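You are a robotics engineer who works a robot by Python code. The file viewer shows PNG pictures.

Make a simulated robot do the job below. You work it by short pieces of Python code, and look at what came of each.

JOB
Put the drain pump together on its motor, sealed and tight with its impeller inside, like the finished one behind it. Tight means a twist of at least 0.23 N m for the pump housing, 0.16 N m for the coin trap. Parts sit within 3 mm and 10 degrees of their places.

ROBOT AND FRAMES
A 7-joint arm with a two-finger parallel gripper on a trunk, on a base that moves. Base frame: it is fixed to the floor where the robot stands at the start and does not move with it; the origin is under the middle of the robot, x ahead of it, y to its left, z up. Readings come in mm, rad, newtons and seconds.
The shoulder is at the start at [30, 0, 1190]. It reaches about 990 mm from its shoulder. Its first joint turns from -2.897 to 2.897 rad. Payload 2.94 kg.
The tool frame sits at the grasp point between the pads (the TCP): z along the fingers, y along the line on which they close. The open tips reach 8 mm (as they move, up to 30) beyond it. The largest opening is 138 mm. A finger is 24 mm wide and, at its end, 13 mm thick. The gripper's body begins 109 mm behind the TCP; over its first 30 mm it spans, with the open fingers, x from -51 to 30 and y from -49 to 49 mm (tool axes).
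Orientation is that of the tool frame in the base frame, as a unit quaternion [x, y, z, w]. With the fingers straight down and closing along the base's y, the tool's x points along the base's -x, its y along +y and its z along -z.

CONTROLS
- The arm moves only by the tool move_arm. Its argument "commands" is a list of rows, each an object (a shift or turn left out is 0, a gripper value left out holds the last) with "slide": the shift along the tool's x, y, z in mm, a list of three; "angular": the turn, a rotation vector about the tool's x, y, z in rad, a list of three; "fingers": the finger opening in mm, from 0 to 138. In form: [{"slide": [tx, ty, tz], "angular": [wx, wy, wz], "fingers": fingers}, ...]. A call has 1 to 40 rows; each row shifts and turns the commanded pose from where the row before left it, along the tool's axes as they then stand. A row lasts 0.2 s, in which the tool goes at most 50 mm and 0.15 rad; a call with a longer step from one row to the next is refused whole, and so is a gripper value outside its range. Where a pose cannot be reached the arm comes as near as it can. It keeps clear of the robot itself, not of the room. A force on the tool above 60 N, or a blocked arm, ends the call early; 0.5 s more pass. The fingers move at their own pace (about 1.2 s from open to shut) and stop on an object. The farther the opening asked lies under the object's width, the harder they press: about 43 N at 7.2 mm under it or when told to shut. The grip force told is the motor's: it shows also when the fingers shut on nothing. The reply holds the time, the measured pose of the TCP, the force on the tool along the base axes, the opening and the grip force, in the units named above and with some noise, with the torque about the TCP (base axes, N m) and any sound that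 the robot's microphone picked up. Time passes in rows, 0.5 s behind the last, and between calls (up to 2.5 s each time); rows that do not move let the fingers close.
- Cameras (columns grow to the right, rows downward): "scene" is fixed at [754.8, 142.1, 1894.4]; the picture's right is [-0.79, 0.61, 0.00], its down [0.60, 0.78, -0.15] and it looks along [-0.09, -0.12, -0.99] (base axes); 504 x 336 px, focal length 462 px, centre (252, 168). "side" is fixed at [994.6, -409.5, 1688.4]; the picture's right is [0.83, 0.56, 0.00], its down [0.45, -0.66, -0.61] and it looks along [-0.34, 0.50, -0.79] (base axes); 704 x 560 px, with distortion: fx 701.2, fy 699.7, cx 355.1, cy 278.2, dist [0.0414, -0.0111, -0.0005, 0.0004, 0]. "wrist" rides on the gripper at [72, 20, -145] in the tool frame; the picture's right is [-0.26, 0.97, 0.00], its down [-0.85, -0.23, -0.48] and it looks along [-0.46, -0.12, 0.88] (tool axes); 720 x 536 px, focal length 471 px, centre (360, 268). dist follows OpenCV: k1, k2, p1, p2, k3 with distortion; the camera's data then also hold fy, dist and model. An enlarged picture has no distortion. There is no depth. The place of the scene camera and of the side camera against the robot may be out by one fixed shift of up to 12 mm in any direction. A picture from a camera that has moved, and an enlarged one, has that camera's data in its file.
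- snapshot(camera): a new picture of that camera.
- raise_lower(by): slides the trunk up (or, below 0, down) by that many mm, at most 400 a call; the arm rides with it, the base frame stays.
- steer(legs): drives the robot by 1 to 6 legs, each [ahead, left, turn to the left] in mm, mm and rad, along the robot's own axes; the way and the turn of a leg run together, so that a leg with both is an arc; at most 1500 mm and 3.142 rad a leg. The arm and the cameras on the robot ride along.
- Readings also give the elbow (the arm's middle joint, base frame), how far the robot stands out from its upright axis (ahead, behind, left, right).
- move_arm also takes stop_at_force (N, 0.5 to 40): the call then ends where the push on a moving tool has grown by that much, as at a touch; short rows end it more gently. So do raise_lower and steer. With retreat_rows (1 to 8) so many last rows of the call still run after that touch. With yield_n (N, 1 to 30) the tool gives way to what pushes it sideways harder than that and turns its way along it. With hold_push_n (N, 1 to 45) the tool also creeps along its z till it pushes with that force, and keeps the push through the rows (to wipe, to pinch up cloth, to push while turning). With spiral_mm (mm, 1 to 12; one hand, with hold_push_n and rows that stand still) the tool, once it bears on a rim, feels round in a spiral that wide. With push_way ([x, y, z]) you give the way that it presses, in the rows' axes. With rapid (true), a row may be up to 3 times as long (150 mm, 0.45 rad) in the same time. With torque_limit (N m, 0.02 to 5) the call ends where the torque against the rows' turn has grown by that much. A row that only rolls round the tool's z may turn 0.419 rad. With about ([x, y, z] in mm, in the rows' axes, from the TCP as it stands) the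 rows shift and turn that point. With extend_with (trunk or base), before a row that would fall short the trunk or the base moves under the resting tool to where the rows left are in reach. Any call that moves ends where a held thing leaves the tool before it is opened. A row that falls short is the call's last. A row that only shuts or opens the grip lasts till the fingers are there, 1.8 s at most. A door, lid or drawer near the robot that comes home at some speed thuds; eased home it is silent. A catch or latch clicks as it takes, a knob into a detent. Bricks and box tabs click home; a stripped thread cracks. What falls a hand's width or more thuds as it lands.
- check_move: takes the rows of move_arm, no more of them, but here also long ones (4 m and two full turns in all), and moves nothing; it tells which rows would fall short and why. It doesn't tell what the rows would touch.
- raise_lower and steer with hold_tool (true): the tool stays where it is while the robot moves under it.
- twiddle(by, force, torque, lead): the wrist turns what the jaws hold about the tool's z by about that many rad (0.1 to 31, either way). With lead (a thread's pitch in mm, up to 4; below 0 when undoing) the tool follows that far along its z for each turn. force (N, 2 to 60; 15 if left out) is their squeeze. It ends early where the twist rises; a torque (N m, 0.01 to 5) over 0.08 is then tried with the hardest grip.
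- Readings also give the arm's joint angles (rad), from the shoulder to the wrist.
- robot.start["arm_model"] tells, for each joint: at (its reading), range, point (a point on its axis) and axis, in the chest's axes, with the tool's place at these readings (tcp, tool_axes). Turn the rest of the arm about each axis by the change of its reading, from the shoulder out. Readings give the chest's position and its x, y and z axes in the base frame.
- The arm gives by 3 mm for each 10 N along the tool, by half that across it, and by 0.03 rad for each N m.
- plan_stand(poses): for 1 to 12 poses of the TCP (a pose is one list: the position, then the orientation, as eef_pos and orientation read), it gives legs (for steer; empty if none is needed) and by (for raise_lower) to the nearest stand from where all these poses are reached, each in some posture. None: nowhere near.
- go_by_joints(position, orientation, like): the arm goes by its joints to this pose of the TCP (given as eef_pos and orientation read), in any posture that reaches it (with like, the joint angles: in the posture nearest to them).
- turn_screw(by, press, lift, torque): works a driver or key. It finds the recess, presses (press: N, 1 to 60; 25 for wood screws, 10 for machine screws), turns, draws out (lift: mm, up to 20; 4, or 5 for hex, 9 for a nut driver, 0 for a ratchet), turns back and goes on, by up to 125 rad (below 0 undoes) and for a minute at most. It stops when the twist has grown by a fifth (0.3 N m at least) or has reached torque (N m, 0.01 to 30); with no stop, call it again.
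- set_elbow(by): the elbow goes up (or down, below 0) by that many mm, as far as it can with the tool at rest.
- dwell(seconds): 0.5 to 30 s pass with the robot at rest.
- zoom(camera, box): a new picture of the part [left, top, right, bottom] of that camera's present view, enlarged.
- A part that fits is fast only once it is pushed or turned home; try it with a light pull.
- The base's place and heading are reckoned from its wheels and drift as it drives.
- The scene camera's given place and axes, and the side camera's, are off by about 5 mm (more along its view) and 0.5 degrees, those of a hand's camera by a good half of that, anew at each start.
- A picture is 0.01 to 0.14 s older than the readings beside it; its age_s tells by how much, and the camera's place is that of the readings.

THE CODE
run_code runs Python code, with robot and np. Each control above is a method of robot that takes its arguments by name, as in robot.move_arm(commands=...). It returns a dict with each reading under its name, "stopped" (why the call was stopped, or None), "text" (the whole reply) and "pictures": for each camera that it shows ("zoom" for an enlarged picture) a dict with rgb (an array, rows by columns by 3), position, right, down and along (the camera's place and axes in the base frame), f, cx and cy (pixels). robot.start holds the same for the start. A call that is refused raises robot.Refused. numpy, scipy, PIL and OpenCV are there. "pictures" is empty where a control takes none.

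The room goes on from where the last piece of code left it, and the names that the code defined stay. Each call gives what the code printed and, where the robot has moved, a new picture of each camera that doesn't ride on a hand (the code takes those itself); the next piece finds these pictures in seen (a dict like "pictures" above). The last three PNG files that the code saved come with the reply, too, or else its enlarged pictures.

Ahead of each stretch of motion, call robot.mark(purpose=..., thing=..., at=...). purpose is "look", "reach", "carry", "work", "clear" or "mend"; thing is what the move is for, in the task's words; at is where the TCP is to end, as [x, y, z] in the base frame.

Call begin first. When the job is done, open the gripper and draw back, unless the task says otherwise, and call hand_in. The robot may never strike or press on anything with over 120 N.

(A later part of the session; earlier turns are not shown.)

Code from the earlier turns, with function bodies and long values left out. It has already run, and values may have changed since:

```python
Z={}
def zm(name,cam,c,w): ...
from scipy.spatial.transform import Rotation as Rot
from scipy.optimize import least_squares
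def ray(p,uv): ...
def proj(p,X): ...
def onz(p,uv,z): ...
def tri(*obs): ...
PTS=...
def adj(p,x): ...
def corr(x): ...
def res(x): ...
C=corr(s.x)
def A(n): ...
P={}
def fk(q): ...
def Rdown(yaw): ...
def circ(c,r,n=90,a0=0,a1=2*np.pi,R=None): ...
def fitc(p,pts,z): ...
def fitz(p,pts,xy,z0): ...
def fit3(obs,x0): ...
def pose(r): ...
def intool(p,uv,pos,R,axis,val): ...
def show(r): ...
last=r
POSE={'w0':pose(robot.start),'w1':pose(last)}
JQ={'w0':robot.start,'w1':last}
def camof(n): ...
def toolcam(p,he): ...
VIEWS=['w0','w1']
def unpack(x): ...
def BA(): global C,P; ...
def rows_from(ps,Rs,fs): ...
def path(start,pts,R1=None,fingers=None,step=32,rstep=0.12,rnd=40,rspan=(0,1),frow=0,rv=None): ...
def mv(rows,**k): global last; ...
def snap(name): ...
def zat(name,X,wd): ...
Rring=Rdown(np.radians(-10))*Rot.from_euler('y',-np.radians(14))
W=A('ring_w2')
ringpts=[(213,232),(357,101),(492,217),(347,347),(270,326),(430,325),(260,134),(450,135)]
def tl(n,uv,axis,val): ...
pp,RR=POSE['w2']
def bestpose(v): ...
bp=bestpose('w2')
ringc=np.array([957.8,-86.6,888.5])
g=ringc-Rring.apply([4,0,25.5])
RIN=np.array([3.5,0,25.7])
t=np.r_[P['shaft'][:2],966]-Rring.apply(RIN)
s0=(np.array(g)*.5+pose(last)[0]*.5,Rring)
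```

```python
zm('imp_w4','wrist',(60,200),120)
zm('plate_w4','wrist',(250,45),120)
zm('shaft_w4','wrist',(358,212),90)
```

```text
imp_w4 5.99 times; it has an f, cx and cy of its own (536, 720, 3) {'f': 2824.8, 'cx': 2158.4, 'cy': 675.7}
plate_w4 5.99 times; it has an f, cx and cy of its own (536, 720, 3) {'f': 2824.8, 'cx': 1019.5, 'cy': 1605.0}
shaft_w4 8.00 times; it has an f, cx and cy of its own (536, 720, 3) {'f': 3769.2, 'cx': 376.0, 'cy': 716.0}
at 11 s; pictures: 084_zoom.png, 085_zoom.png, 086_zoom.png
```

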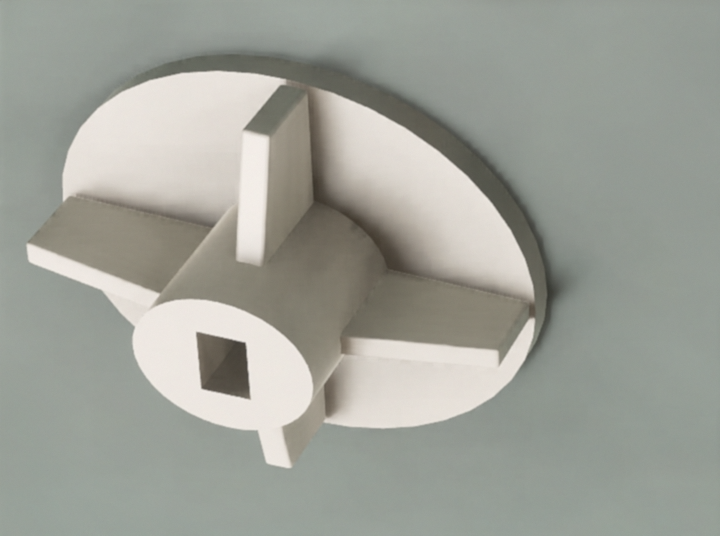

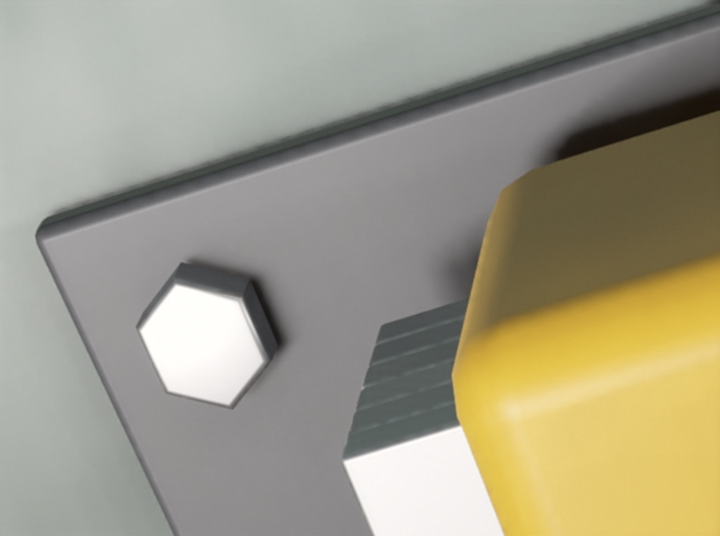

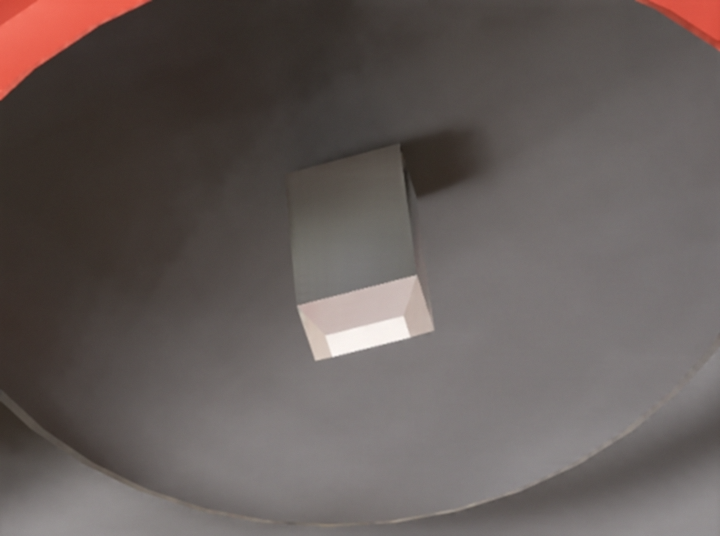

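```python
VIEWS+=['w3','w4']
for k,uv in {'blk1':(313,99),'blk2':(160,139),'blk3':(290,446),'blk4':(413,417)}.items():PTS[k].append(('ring_w3',uv))
PTS['hub'].append(('imp_w4',(223.3,365.5)));PTS['shaft'].append(('shaft_w4',(368,336.3)))
PTS['mcL'].append(('plate_w4',(37,236)));PTS['mbL'].append(('plate_w4',(203,346)));PTS['mbR'].append(('ring_w4',(556,195)));PTS['mcR'].append(('ring_w4',(593,208)))
BA()
W=A('ring_w4');S=A('r4_side')
def torus_res(p,pts,c,n,Rm=25.9,rt=2.55):
    Rr=Rot.from_rotvec([n[0],n[1],0]).as_matrix();X=circ(c,Rm,1440,R=Rr);out=[]
    for uv in pts:
        o,d=ray(p,uv);out.append(np.linalg.norm(np.cross(X-o,d),axis=1).min()-rt)
    return out
wp=[(209,318),(372,178),(524,305),(362,444),(235,320),(370,210),(498,310),(364,417)]
sp_=[(348,165),(497,290),(368,397),(348,189),(473,290),(366,369)]
s=least_squares(lambda x:torus_res(W,wp,x[:3],x[3:5],x[5],x[6])+torus_res(S,sp_,x[:3],x[3:5],x[5],x[6]),np.r_[P['shaft'][:2],965,0,0,25.9,2.55])
print('ring',s.x[:3],np.degrees(s.x[3:5]),s.x[5:],np.abs(s.fun).max());ring_now=s.x[:3]
xy=P['shaft'][:2];S0=A('shaft_side')
print('flange',fit3([(S0,[(89,262),(325,73),(607,320),(372,507),(190,445),(545,440),(150,132),(520,150)]),(W,[(173,250),(360,401),(370,79)]),(A('mot_scene'),[(142,178),(223,97),(305,179),(223,261)])],[869,80,947,36]))
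print('spigot',fit3([(S0,[(192,258),(332,132),(514,285),(372,401)]),(W,[(360,366),(372,170)]),(A('shaft_w4'),[(340,524),(60,440),(660,428)])],[869,80,952,22]))
W=A('shaft_w4');sh=np.array([onz(W,uv,P['shaft'][2]-1) for uv in [(297,306),(416.5,274.5),(434,330),(315,361)]]);d=sh[1]-sh[0]+sh[2]-sh[3];print('shaft axis',np.degrees(np.arctan2(d[1],d[0])),np.linalg.norm(sh[1]-sh[0]),np.linalg.norm(sh[2]-sh[1]))
W=A('imp_w4');sl=np.array([onz(W,uv,P['hub'][2]) for uv in [(196,332),(201,388),(250.5,399.5),(246,343)]]);d=sl[1]-sl[0]+sl[2]-sl[3];print('slot axis',np.degrees(np.arctan2(d[1],d[0])),np.linalg.norm(sl[1]-sl[0]),np.linalg.norm(sl[2]-sl[1]))
print('vane root top',tri((W,(250,262)),(A('imp_side'),(338,170))),tri((W,(341,345)),(A('imp_side'),(420,238))))
print('vane tips',[tri((W,a),(A('imp_side'),b))[0] for a,b in[((256,132),(322.5,114)),((279,466),(390.5,404.5)),((498,358),(511.5,232)),((27,253),(201,283))]])
print(bestpose('w4')[0],bestpose('w3')[0])
```

```text
cost 42.32075535145336 tip [-0.34 -1.92]
side [-8.07 -1.14 -8.14] [-0.23  0.02  0.2 ]
scene [-5.37  0.83  1.42] [-0.28 -0.59 -0.21]
he [ 0.81 -1.36  1.69] [-0.22  0.09  0.21]
w0 [-5.33 -4.29 -1.87] [ 0.21  0.12 -0.34]
w1 [-0.65 -1.34 -1.3 ] [ 0.22  0.06 -0.2 ]
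w2 [-0.56 -1.17 -1.84] [ 0.28  0.04 -0.15]
w3 [-0.79 -1.05 -1.94] [ 0.29  0.05 -0.14]
w4 [-0.5  -1.56 -1.9 ] [ 0.28  0.03 -0.15]
shaft [869.55  80.59 964.91] [0.11 0.27 0.17 0.29]
hub [833.26 -85.44 898.79] [0.12 0.16 0.04 0.18 0.17]
mcL [801.48  37.16 881.48] [0.1  0.17 0.35 0.33 0.07]
mcB [903.95  18.83 881.96] [0.13 0.58 0.35 0.27]
mcR [923.32 126.43 882.04] [0.31 0.32 0.31 0.22 0.28]
mcT [821.13 145.14 881.57] [0.05 0.06 0.1 ]
blk1 [928.5  -80.15 885.49] [0.17 0.37 0.18 0.18 0.3  0.27]
blk2 [ 924.19 -103.51  885.69] [0.23 0.26 0.24 0.03 0.13 0.12]
blk3 [ 990.35 -115.63  886.24] [0.14 0.13 0.06 0.19 0.11]
blk4 [994.46 -92.38 886.2 ] [0.14 0.23 0.15 0.09 0.05]
ring [958.1  -86.9  888.31] [0.27 0.23 0.24]
trapbar [594.71 165.99 939.83] [0.17 0.28 0.21]
part [712.56 118.17 908.63] [0.26 0.22 0.39 0.61]
ring [870.02  80.45 966.9 ] [-1.03  0.33] [25.65  2.48] 0.3681218668673738
flange (array([869.54,  80.69, 946.76,  35.83]), np.float64(0.7290870088947372))
spigot (array([869.98,  80.87, 952.05,  22.21]), np.float64(0.9227280851476785))
shaft axis 80.19799268822456 6.0249062777819695 3.458256776372195
slot axis -45.54090055359346 6.306849052463758 3.9030745302226304
vane root top (array([827.11, -78.91, 894.6 ]), array([0.61, 0.61])) (array([838.49, -80.35, 892.8 ]), array([0.41, 0.41]))
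vane tips [array([819.96, -71.93, 889.64]), array([846.45, -98.88, 889.95]), array([846.74, -72.11, 889.7 ]), array([819.72, -98.71, 889.96])]
[867.8   81.17 992.15] [955.15 -87.39 914.63]
at 11 s; pictures: none, as the robot has not moved
```

```python
bp=bestpose('w4')
t=bp[0]+np.r_[np.array([869.6,80.65])-ring_now[:2],-15.3]
robot.mark(purpose='carry',thing='seal ring',at=t.tolist())
mv(path(bp,[t+[0,0,8],t],None,step=4,rnd=3),stop_at_force=4)
snap('w5');zat('ring_w5',P['shaft']+[0,0,-15],300);zat('r5_side',P['shaft']+[0,0,-10],110)
```

```text
time: 13.4; eef_pos: [867.2, 81.8, 979.7]; orientation: [0.087, 0.989, -0.01, 0.122]; force: [-0.5, 0.6, 0.3]; ft_torque: [0.04, -0.01, -0.03]; gripper_width: 55.5; grasp_force: 5.6; joint angles: [0.12, 0.745, 0.14, 1.496, -0.206, 0.672, 0.291];  | trunk [-410.0, 43.0]
ring_w5 2.40 times; it has an f, cx and cy of its own (536, 720, 3) {'f': 1130.8, 'cx': 367.0, 'cy': 388.1}
r5_side 6.43 times; it has an f, cx and cy of its own (563, 704, 3) {'f': 4509.0, 'cx': -609.1, 'cy': -49.5}
at 13 s; pictures: scene, side, w5.png, ring_w5.png, r5_side.png
```

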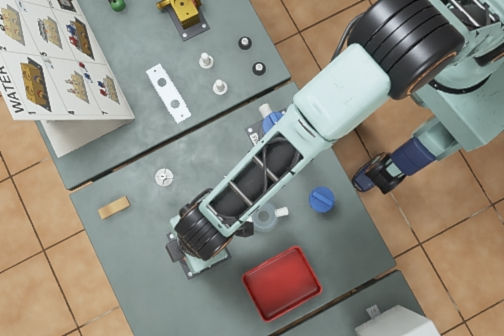

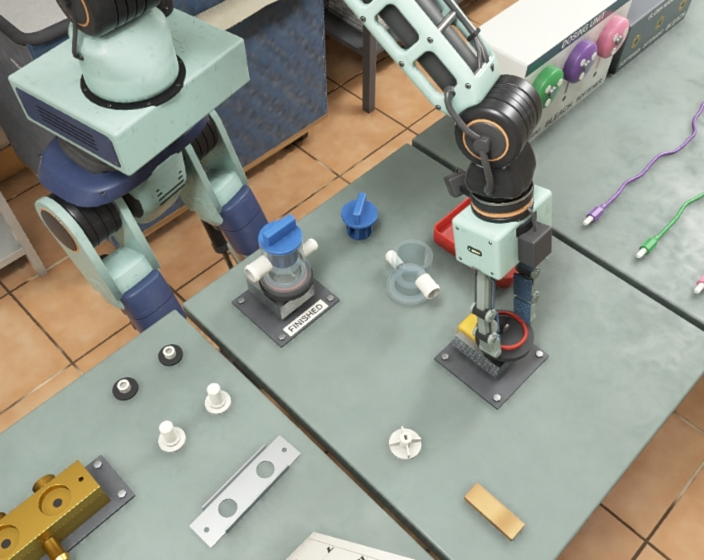

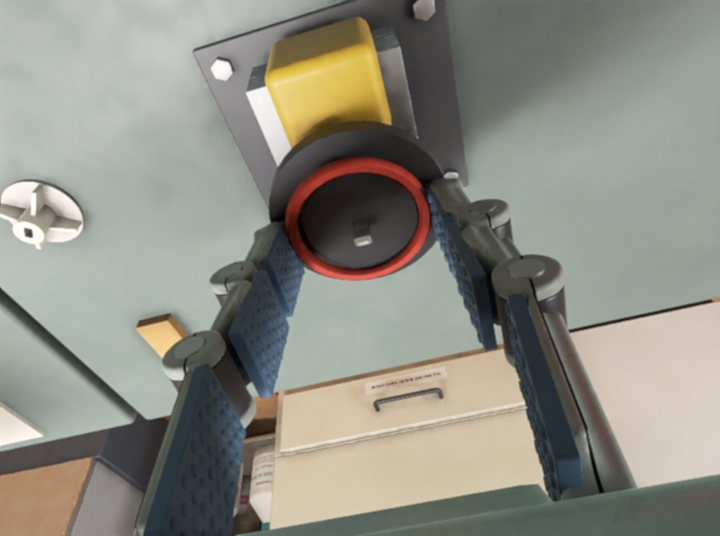

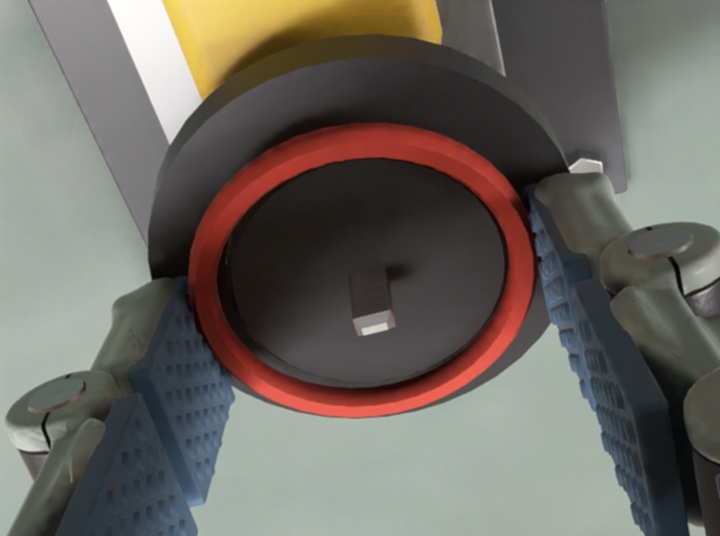

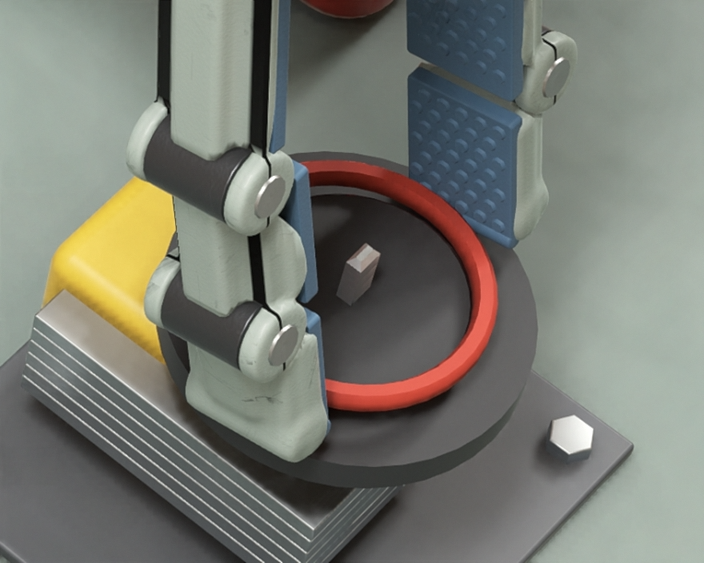

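```python
print(last['text'])
def addview(v):
    R=POSE[v][1];C[v]=np.r_[R.apply(C['he'][:3]),R.apply(C['he'][3:])]
def lockview(v,obs):
    addview(v);c0=C[v].copy();sig=np.r_[[.7]*3,[.001]*3]
    def f(x):
        out=[]
        for n,uv,X in obs:
            p=adj(Z[n],c0+x);out+=list((proj(p,X)-uv)/p['f']*np.linalg.norm(X-p['position'])/0.15)
        return np.r_[out,x/sig]
    s=least_squares(f,np.zeros(6),x_scale=sig);C[v]=c0+s.x;print('lock',v,s.x[:3],np.degrees(s.x[3:]),s.cost)
lockview('w5',[('ring_w5',(375,329),P['shaft']),('full_w5',(222,70.5),P['mbL']),('full_w5',(424,11),P['mbT'])])
W=A('ring_w5');S=A('r5_side')
wp=[(188,280),(368,123),(537,264),(358,418),(217,278),(366,158),(508,268),(360,388)]
sp_=[(335,160),(497,295),(360,411),(335,186),(470,295),(358,383)]
s=least_squares(lambda x:torus_res(W,wp,x[:3],x[3:5],x[5],x[6])+torus_res(S,sp_,x[:3],x[3:5],x[5],x[6]),np.r_[P['shaft'][:2],953,0,0,25.9,2.55])
print('ring',s.x[:3],np.degrees(s.x[3:5]),s.x[5:],np.abs(s.fun).max());print(bestpose('w5')[0])
for v in('w2','w3','w4','w5'):
    r=JQ[v];print(v,fk(np.array(r['joint angles']))[0],r['chest position'],r['eef_pos'],bestpose(v)[0])
```

```text
time: 13.4
eef_pos: [867.2, 81.8, 979.7]
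orientation: [0.087, 0.989, -0.01, 0.122]
force: [-0.5, 0.6, 0.3]
ft_torque: [0.04, -0.01, -0.03]
gripper_width: 55.5
grasp_force: 5.6
joint angles: [0.12, 0.745, 0.14, 1.496, -0.206, 0.672, 0.291]
elbow: [503.2, 82.9, 1430.8]
joints allow a turn about the tool's z of: [3.491, -3.84]
trunk travel left (down, up): [-410.0, 43.0]
robot x, y, heading: [207.8, 109.2, -0.003]
stands out: [685.0, 283.0, 283.0, 283.0]
chest position: [206.5, 109.0, 1189.8]
chest axes: [[1.0, -0.0021, 0.0], [0.0021, 1.0, 0.0], [0.0, 0.0, 1.0]]
stopped in row 7: the force on the tool changed by as much as was asked; the commanded pose now lies on the row's line, as far along as the tool got
lock w5 [-1.99 -0.53  1.11] [-0.02  0.04  0.07] 13.164519702831074
ring [868.36  80.14 954.23] [-0.76 -0.5 ] [25.77  2.48] 0.235106889465734
[865.74  81.05 979.86]
w2 [ 746.57 -192.64 -242.8 ] [206.4, 109.1, 1190.2] [953.4, -85.9, 947.5] [953.5  -85.97 947.28]
w3 [ 748.76 -193.82 -275.58] [206.5, 109.0, 1190.2] [954.1, -87.4, 914.8] [955.15 -87.39 914.63]
w4 [ 660.43  -25.06 -198.46] [206.6, 109.0, 1189.8] [867.5, 82.4, 990.8] [867.8   81.17 992.15]
w5 [ 659.29  -25.36 -210.62] [206.5, 109.0, 1189.8] [867.2, 81.8, 979.7] [865.74  81.05 979.86]
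at 13 s; pictures: none, as the robot has not moved
```

```python
def mv(rows,**k):
    global last
    last=robot.move_arm(commands=rows,**k);say();return last
def say():
    print('; '.join(l for l in last['text'].split('\n') if not l.startswith(('elbow','robot x','stands','chest','trunk'))))
def rel(d,R=None,**k):
    R=pose(last)[1] if R is None else R
    return dict(slide=[float(v) for v in R.inv().apply(d)],**k)
def fkp(r=None):
    r=last if r is None else r
    p,R,_=fk(np.array(r['joint angles']));Rc=Rot.from_euler('z',-0.0021)
    return Rc.apply(p)+[206.5,109.0,r['chest position'][2]],Rc*Rot.from_matrix(R)
mv([rel([0.9,0.5,-0.3]),rel([0,0,-1.2]),rel([0,0,-1.1])],stop_at_force=4)
print(fkp()[0])
robot.mark(purpose='clear',thing='seal ring',at=[866,70,1030])
mv([{'fingers':64}])
snap('w6');zat('ring_w6',P['shaft']+[0,0,-15],300);zat('r6_side',P['shaft']+[0,0,-10],110)
```

```text
time: 14.7; eef_pos: [865.7, 81.7, 979.4]; orientation: [0.086, 0.989, -0.011, 0.122]; force: [0.2, 0.0, 0.9]; ft_torque: [-0.01, -0.02, 0.02]; gripper_width: 55.5; grasp_force: 5.6; joint angles: [0.119, 0.745, 0.138, 1.496, -0.206, 0.672, 0.291]; joints allow a turn about the tool's z of: [3.491, -3.84]; stopped in row 3: the force on the tool changed by as much as was asked; the commanded pose now lies on the row's line, as far along as the tool got
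[865.69  81.67 979.12]
time: 15.3; eef_pos: [868.4, 83.1, 979.3]; orientation: [0.086, 0.989, -0.011, 0.122]; force: [-0.5, 0.7, 0.2]; mean force: [-0.25, -0.02, 0.06]; ft_torque: [-0.02, 0.0, -0.03]; gripper_width: 64.5; grasp_force: 0.0; joint angles: [0.117, 0.749, 0.138, 1.489, -0.206, 0.675, 0.291]; joints allow a turn about the tool's z of: [3.491, -3.84]
ring_w6 2.40 times; it has an f, cx and cy of its own (536, 720, 3) {'f': 1130.8, 'cx': 375.1, 'cy': 393.2}
r6_side 6.43 times; it has an f, cx and cy of its own (563, 704, 3) {'f': 4509.0, 'cx': -609.1, 'cy': -49.5}
at 15 s; pictures: scene, side, w6.png, ring_w6.png, r6_side.png
```

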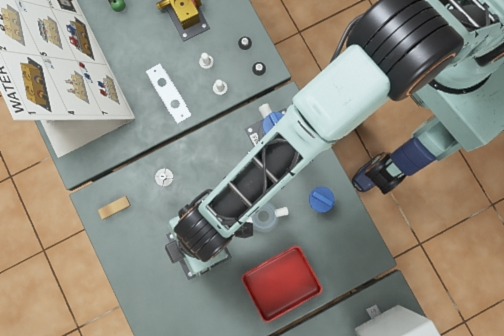

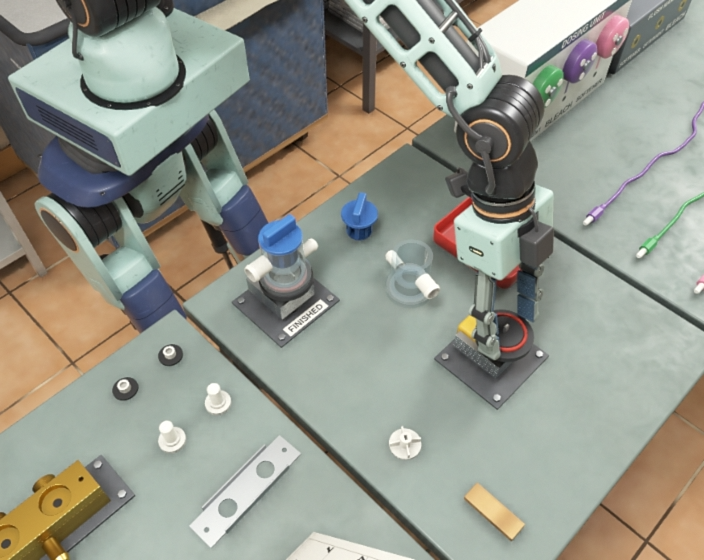

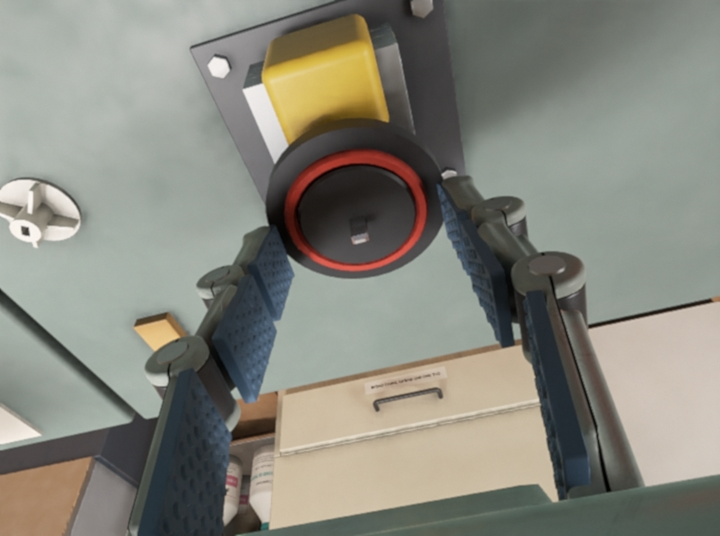

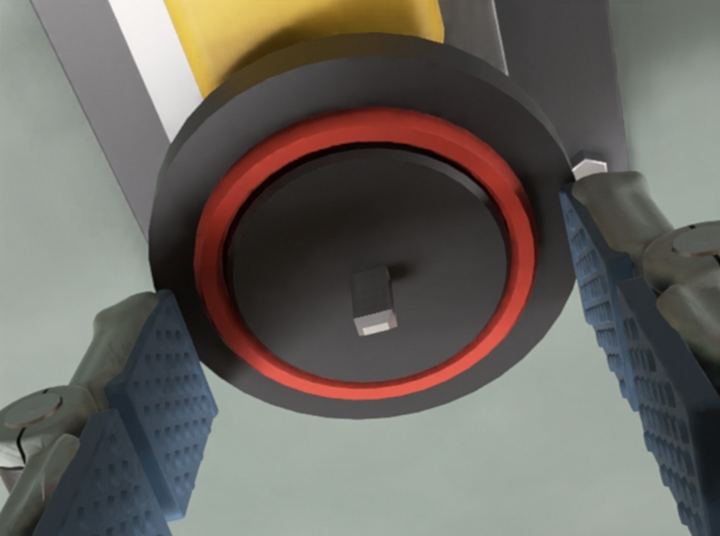

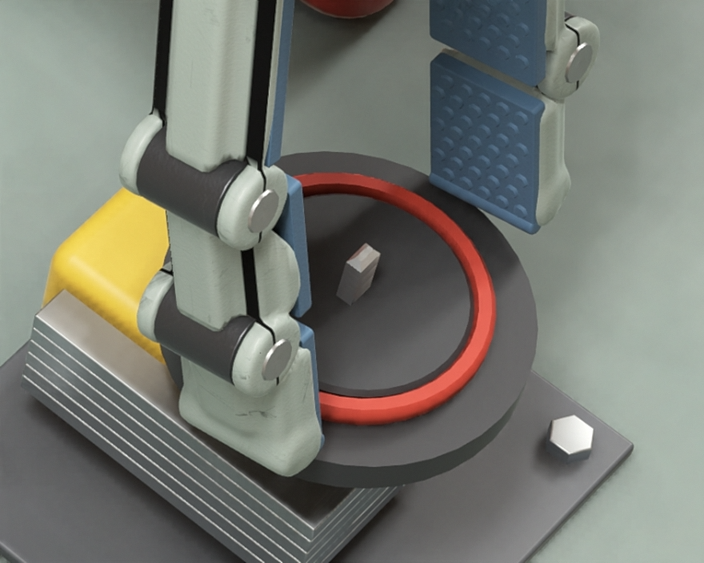

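```python
lockview('w6',[('ring_w6',(376,328),P['shaft']),('full_w6',(219,68),P['mbL']),('full_w6',(422,8),P['mbT'])])
W=A('ring_w6');S=A('r6_side')
s=least_squares(lambda x:torus_res(W,[(194,265),(372,107),(537,250),(362,399),(372,143)],x[:3],x[3:5],25.77,2.48)+torus_res(S,[(335,172),(495,308),(360,424)],x[:3],x[3:5],25.77,2.48),np.r_[P['shaft'][:2],950,0,0])
print('ring seated',s.x[:3],np.degrees(s.x[3:5]))
Rimp=Rdown(np.radians(-0.4))
gi=np.r_[P['hub'][:2],923.0]
robot.mark(purpose='reach',thing='impeller',at=gi.tolist())
s0=(fkp()[0]+[0.3,-0.7,0.5],Rring)
mv(path(s0,[s0[0]+[0,0,42],gi+[0,0,90],gi+[0,0,16]],Rimp,fingers=30,frow=4,step=28,rnd=50,rspan=(0.1,0.85))+[{}])
print(gi,fkp()[0])
snap('w7');zat('imp_w7',P['hub'],180);zat('imp7_side',P['hub'],90)
```

```text
lock w6 [-1.92 -0.74  1.03] [0.01 0.04 0.03] 9.953188932510274
ring seated [868.81  80.65 949.43] [-0.37  0.3 ]
time: 18.2; eef_pos: [833.1, -85.1, 938.5]; orientation: [0.003, 1.0, -0.002, 0.0]; force: [0.1, 0.5, -0.8]; ft_torque: [-0.01, 0.01, -0.01]; gripper_width: 30.4; grasp_force: 0.0; joint angles: [0.41, 0.962, 0.18, 1.185, -0.178, 1.011, -0.208]; joints allow a turn about the tool's z of: [3.665, -3.142]
[833.26 -85.44 923.  ] [832.18 -84.94 938.11]
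imp_w7 4.00 times; it has an f, cx and cy of its own (536, 720, 3) {'f': 1884.6, 'cx': 348.8, 'cy': 449.6}
imp7_side 7.84 times; it has an f, cx and cy of its own (563, 704, 3) {'f': 5495.5, 'cx': -42.8, 'cy': -962.9}
at 18 s; pictures: scene, side, w7.png, imp_w7.png, imp7_side.png
```

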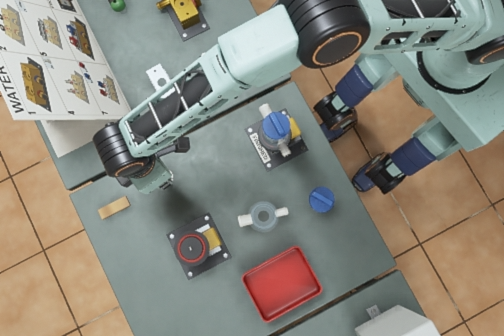

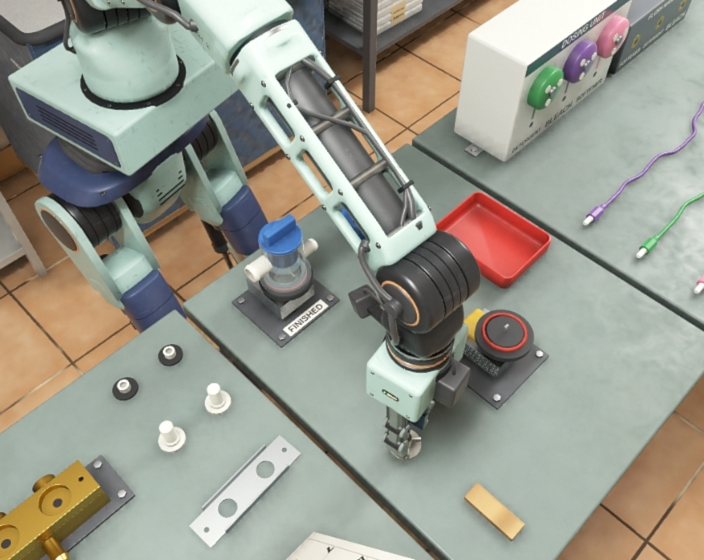

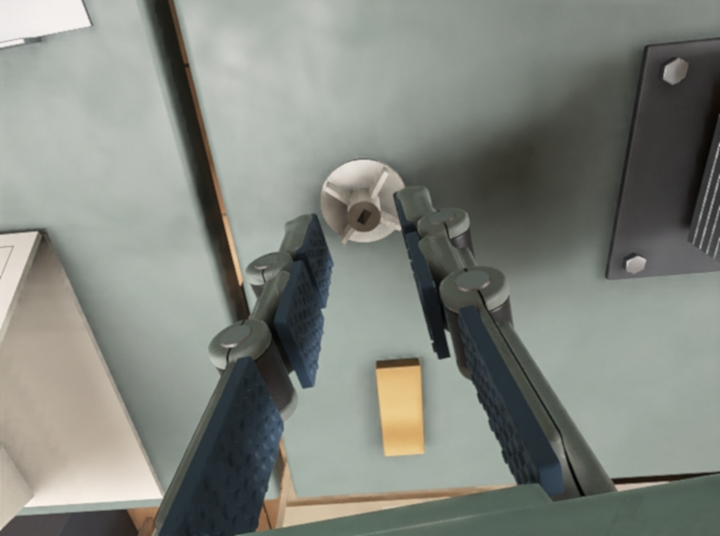

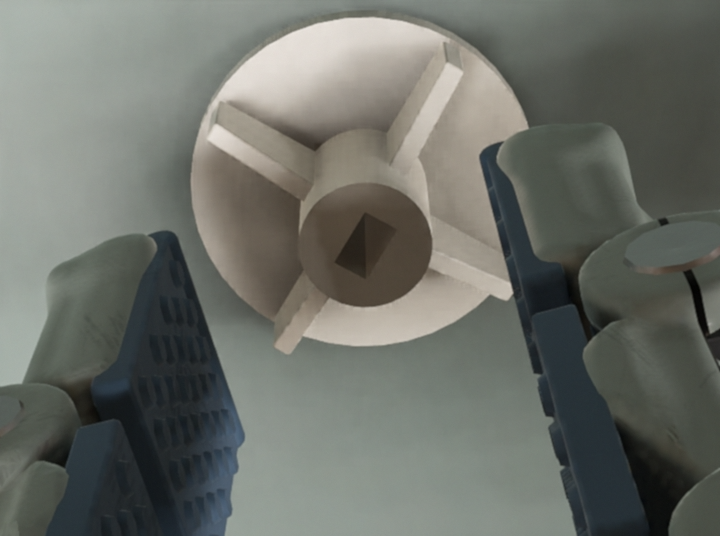

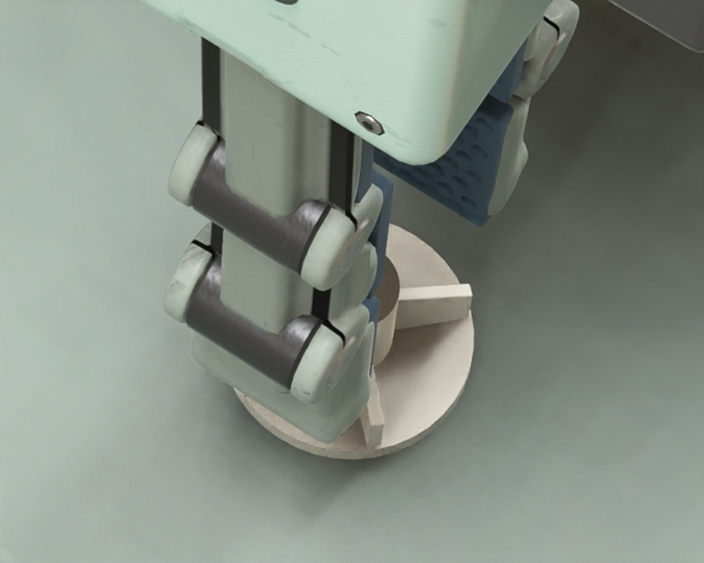

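```python
VIEWS+=['w7']
PTS['hub'].append(('imp_w7',(365.5,246)))
PTS['mbL'].append(('full_w7',(676.5,72.5)));PTS['mbB'].append(('full_w7',(636.5,265)));PTS['mcL'].append(('full_w7',(645.5,46)));PTS['mcB'].append(('full_w7',(608,279)))
for k,uv in {'blk1':(421,366),'blk2':(376,368),'blk3':(384,456.5),'blk4':(425,454)}.items():PTS[k].append(('full_w7',uv))
BA()
bp=bestpose('w7');print(bp[0],bp[1].as_quat().round(4).tolist(),'hub in tool',bp[1].inv().apply(P['hub']-bp[0]))
print('L',tl('imp_w7',(173,232),0,11.5),tl('imp_w7',(245,440),0,-11.5),'R',tl('imp_w7',(480,152),0,11.5))
print('L',tl('imp_w7',(173,232),2,29.3),tl('imp_w7',(245,440),2,29.3),'R',tl('imp_w7',(480,152),2,29.3))
W=A('imp_w7');print(fitz(W,[(298,245),(365,182),(432,243),(366,307)],P['hub'][:2],899))
def on_radial(p,uv,c,ang):
    n=np.array([-np.sin(ang),np.cos(ang),0]);o,d=ray(p,uv);X=o+d*((c-o)@n)/(d@n);return np.linalg.norm((X-c)[:2]),X[2]
print('vane',on_radial(W,(303,191),P['hub'],np.radians(44.6)),on_radial(W,(211,130),P['hub'],np.radians(44.6)),on_radial(W,(399,165),P['hub'],np.radians(-45.4)),on_radial(W,(455,67),P['hub'],np.radians(-45.4)))
```

```text
cost 56.77831691698623 tip [-0.76 -1.76]
side [-8.86 -1.33 -7.9 ] [-0.21  0.01  0.16]
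scene [-5.21  0.59  1.75] [-0.25 -0.56 -0.25]
he [ 0.8  -1.45  0.99] [-0.28  0.12  0.25]
w0 [-5.55 -4.19 -1.22] [ 0.27  0.15 -0.37]
w1 [-0.73 -1.33 -0.66] [ 0.28  0.1  -0.23]
w2 [-1.01 -1.1  -1.33] [ 0.36  0.08 -0.17]
w3 [-1.27 -0.95 -1.46] [ 0.36  0.08 -0.17]
w4 [-0.76 -1.54 -1.38] [ 0.35  0.05 -0.17]
w7 [ 0.25 -1.96 -0.21] [ 0.26  0.07 -0.26]
shaft [869.18  80.78 965.34] [0.09 0.24 0.18 0.29]
hub [832.75 -85.11 899.03] [0.1  0.22 0.07 0.14 0.18 0.23]
mcL [801.08  37.37 881.6 ] [0.23 0.23 0.22 0.46 0.11 0.48]
mcB [903.41  19.16 882.23] [0.01 0.54 0.4  0.37 0.43]
mcR [922.97 126.67 882.41] [0.32 0.34 0.31 0.23 0.24]
mcT [820.78 145.44 881.99] [0.03 0.08 0.1 ]
blk1 [928.02 -79.91 885.72] [0.19 0.37 0.15 0.17 0.33 0.27 0.18]
blk2 [ 923.66 -103.31  885.7 ] [0.33 0.29 0.17 0.15 0.13 0.06 0.5 ]
blk3 [ 989.86 -115.55  886.34] [0.17 0.07 0.16 0.29 0.06 0.48]
blk4 [993.95 -92.11 886.48] [0.25 0.23 0.06 0.15 0.03 0.34]
ring [957.61 -86.68 888.47] [0.27 0.24 0.25]
trapbar [594.42 166.37 940.28] [0.18 0.27 0.21]
part [712.22 118.5  909.05] [0.24 0.2  0.39 0.59]
[833.1  -85.87 938.13] [0.0022, 1.0, -0.0008, -0.0006] hub in tool [ 0.31  0.83 39.1 ]
L [ 11.5  -15.46  27.32] [-11.5  -15.11  25.76] R [11.5  15.2  27.02]
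L [ 10.79 -15.85  29.3 ] [-13.26 -15.81  29.3 ] R [10.68 15.16 29.3 ]
(array([898.57,   7.01]), np.float64(0.1470545232653695))
vane (np.float64(7.385463004307292), np.float64(892.1590225547366)) (np.float64(18.696387409074266), np.float64(888.6562145514955)) (np.float64(7.629453338946926), np.float64(892.3745702759088)) (np.float64(19.242527487457114), np.float64(890.6750720926113))
at 18 s; pictures: none, as the robot has not moved
```

```python
gi=np.r_[P['hub'][:2],921.6]
robot.mark(purpose='reach',thing='impeller',at=gi.tolist())
mv(path(bp,[gi],None,step=8,fingers=24)+[{},{'fingers':8}])
print(fkp()[0])
snap('w8');zat('imp_w8',P['hub'],160);zat('imp8_side',P['hub'],90)
```

```text
time: 20.1; eef_pos: [832.9, -84.5, 921.4]; orientation: [0.003, 1.0, -0.002, 0.0]; force: [-0.2, -0.2, -0.5]; mean force: [0.25, 0.07, 0.1]; ft_torque: [0.03, -0.02, 0.01]; gripper_width: 14.0; grasp_force: 26.6; joint angles: [0.408, 0.984, 0.176, 1.192, -0.18, 0.979, -0.206]; joints allow a turn about the tool's z of: [3.665, -3.142]
[832.18 -84.64 922.04]
imp_w8 4.50 times; it has an f, cx and cy of its own (536, 720, 3) {'f': 2120.2, 'cx': 335.7, 'cy': 414.5}
imp8_side 7.83 times; it has an f, cx and cy of its own (563, 704, 3) {'f': 5490.6, 'cx': -43.4, 'cy': -961.8}
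at 20 s; pictures: scene, side, w8.png, imp_w8.png, imp8_side.png
```

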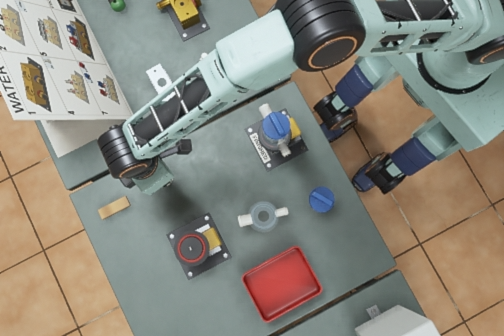

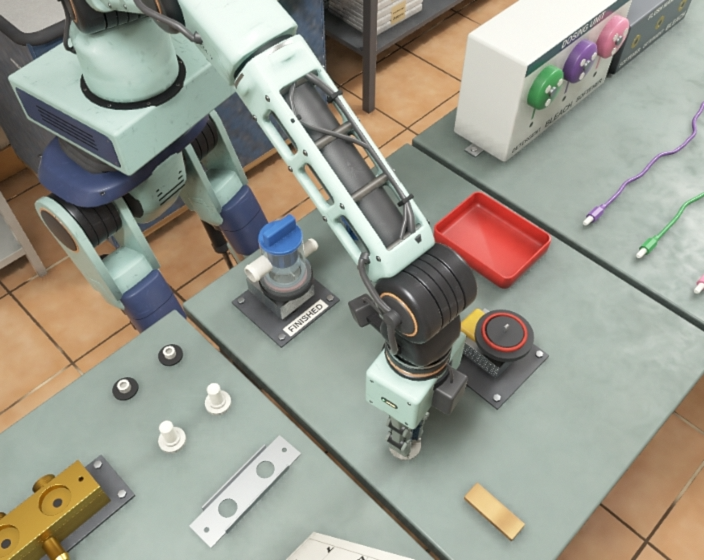

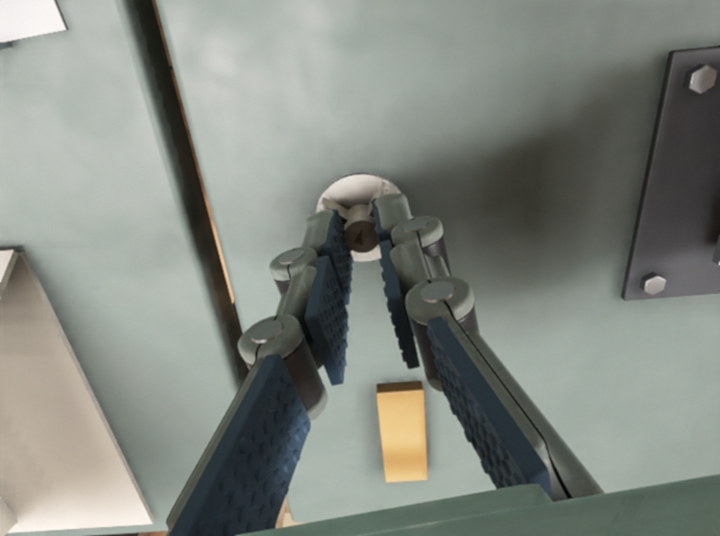

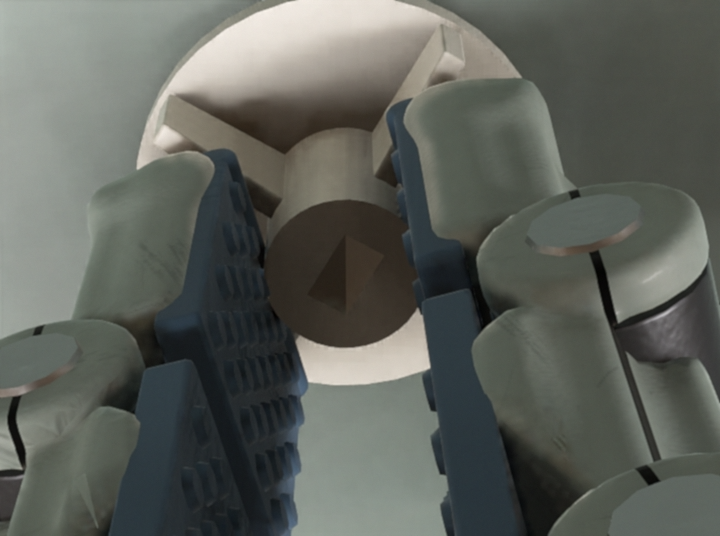

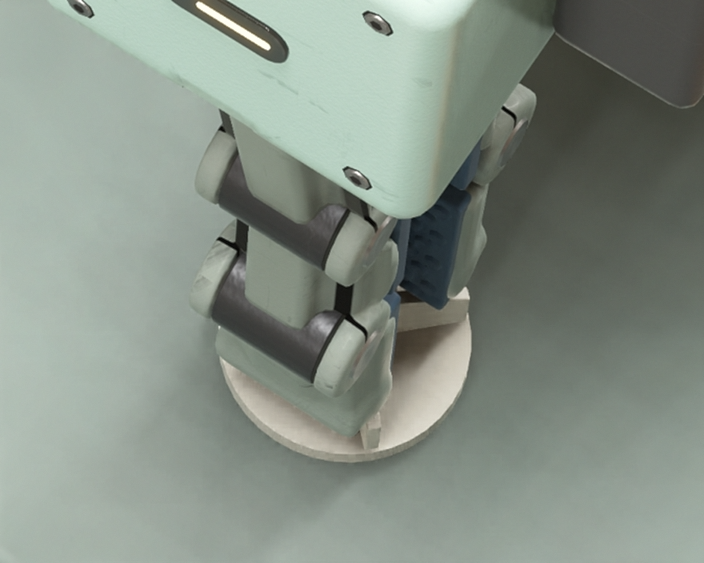

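```python
sl=np.array([tl('imp_w8',uv,2,22.7) for uv in[(346,235),(384,255),(345,315),(308,296)]]);print(sl.mean(0));d=sl[2]-sl[1]+sl[3]-sl[0];print('slot in tool',np.degrees(np.arctan2(d[1],d[0])))
Rins=Rdown(np.radians(-54.8));dd=Rins.apply(d);print('slot heading then',np.degrees(np.arctan2(dd[1],dd[0])))
t=np.r_[P['shaft'][:2],1016]
robot.mark(purpose='carry',thing='impeller',at=[t[0],t[1],996])
s0=(np.array([832.8,-85.0,921.7]),Rimp)
mv(path(s0,[s0[0]+[0,0,118],t+[0,0,28],t],Rins,step=26,rnd=55,rspan=(0.12,0.85))+[{},{}])
print(t,fkp()[0])
snap('w9');zat('imp_w9',P['shaft']+[0,0,2],240);zat('imp9_side',P['shaft']+[0,0,5],90)
```

```text
[-0.95 -0.32 22.7 ]
slot in tool -134.43851327745787
slot heading then -100.36148672254212
time: 23.5; eef_pos: [869.4, 80.6, 1017.1]; orientation: [0.46, 0.888, 0.0, 0.0]; force: [-0.4, 0.0, -0.6]; mean force: [-0.21, 0.01, -0.26]; ft_torque: [0.02, -0.01, 0.0]; gripper_width: 14.0; grasp_force: 27.0; joint angles: [0.052, 0.871, 0.023, 1.11, -0.021, 1.159, 0.927]; joints allow a turn about the tool's z of: [2.443, -4.363]
[ 869.18   80.78 1016.  ] [ 868.44   81.91 1015.38]
imp_w9 3.00 times; it has an f, cx and cy of its own (536, 720, 3) {'f': 1413.2, 'cx': 357.0, 'cy': 431.9}
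imp9_side 7.86 times; it has an f, cx and cy of its own (563, 704, 3) {'f': 5512.7, 'cx': -839.7, 'cy': -70.0}
at 24 s; pictures: scene, side, w9.png, imp_w9.png, imp9_side.png
```

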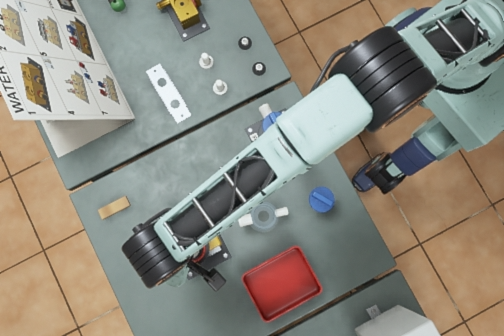

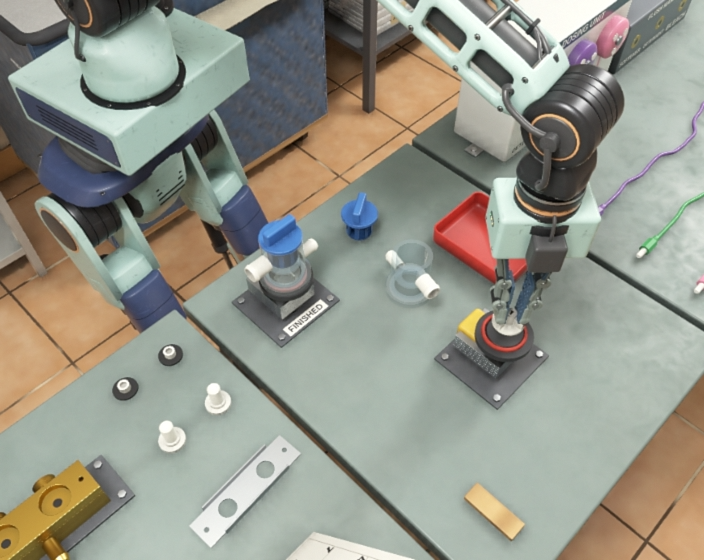

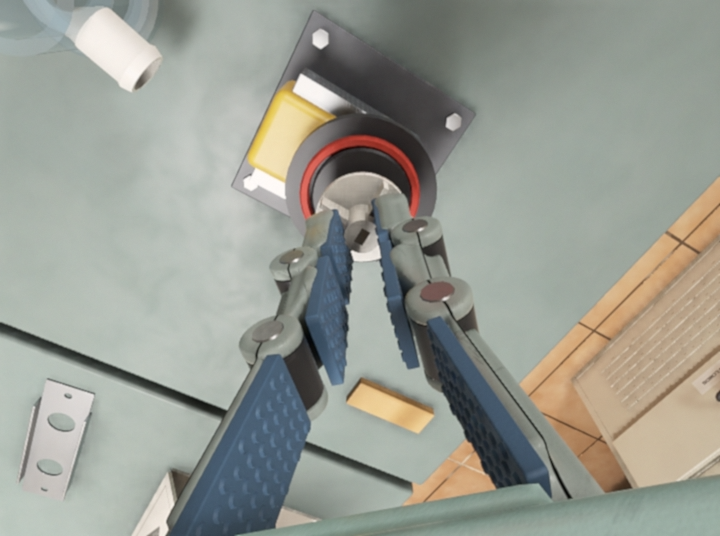

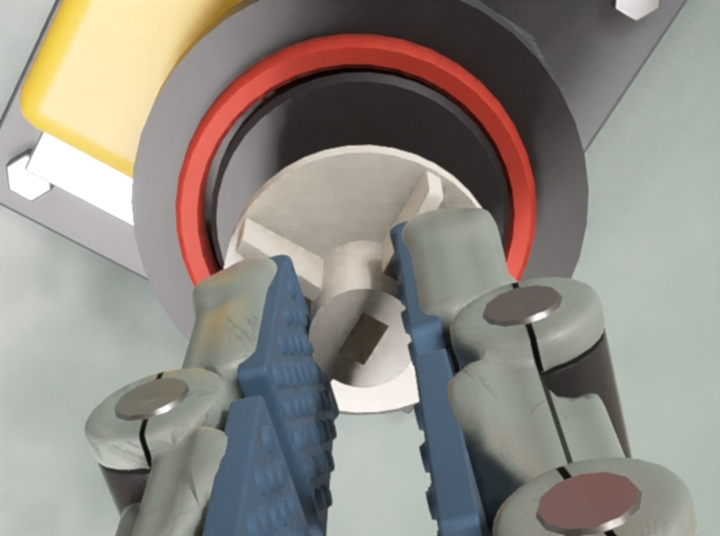

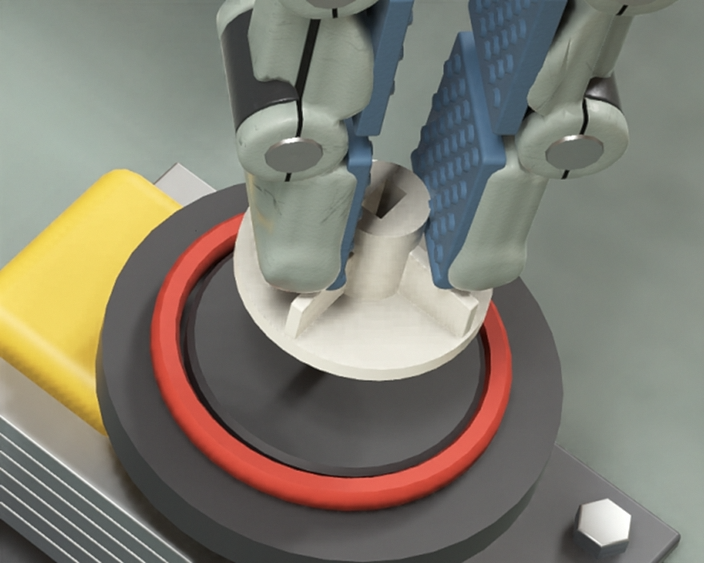

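```python
zm('plate_w9','wrist',(355,112),290)
zm('hub_w9','wrist',(361,216),130)
zm('hou_w9','wrist',(90,67.1),180)
```

```text
plate_w9 2.48 times; it has an f, cx and cy of its own (536, 720, 3) {'f': 1169.8, 'cx': 372.4, 'cy': 655.3}
hub_w9 5.54 times; it has an f, cx and cy of its own (536, 720, 3) {'f': 2608.9, 'cx': 354.5, 'cy': 555.9}
hou_w9 4.00 times; it has an f, cx and cy of its own (536, 720, 3) {'f': 1884.6, 'cx': 1440.0, 'cy': 1071.6}
at 24 s; pictures: 113_zoom.png, 114_zoom.png, 115_zoom.png
```

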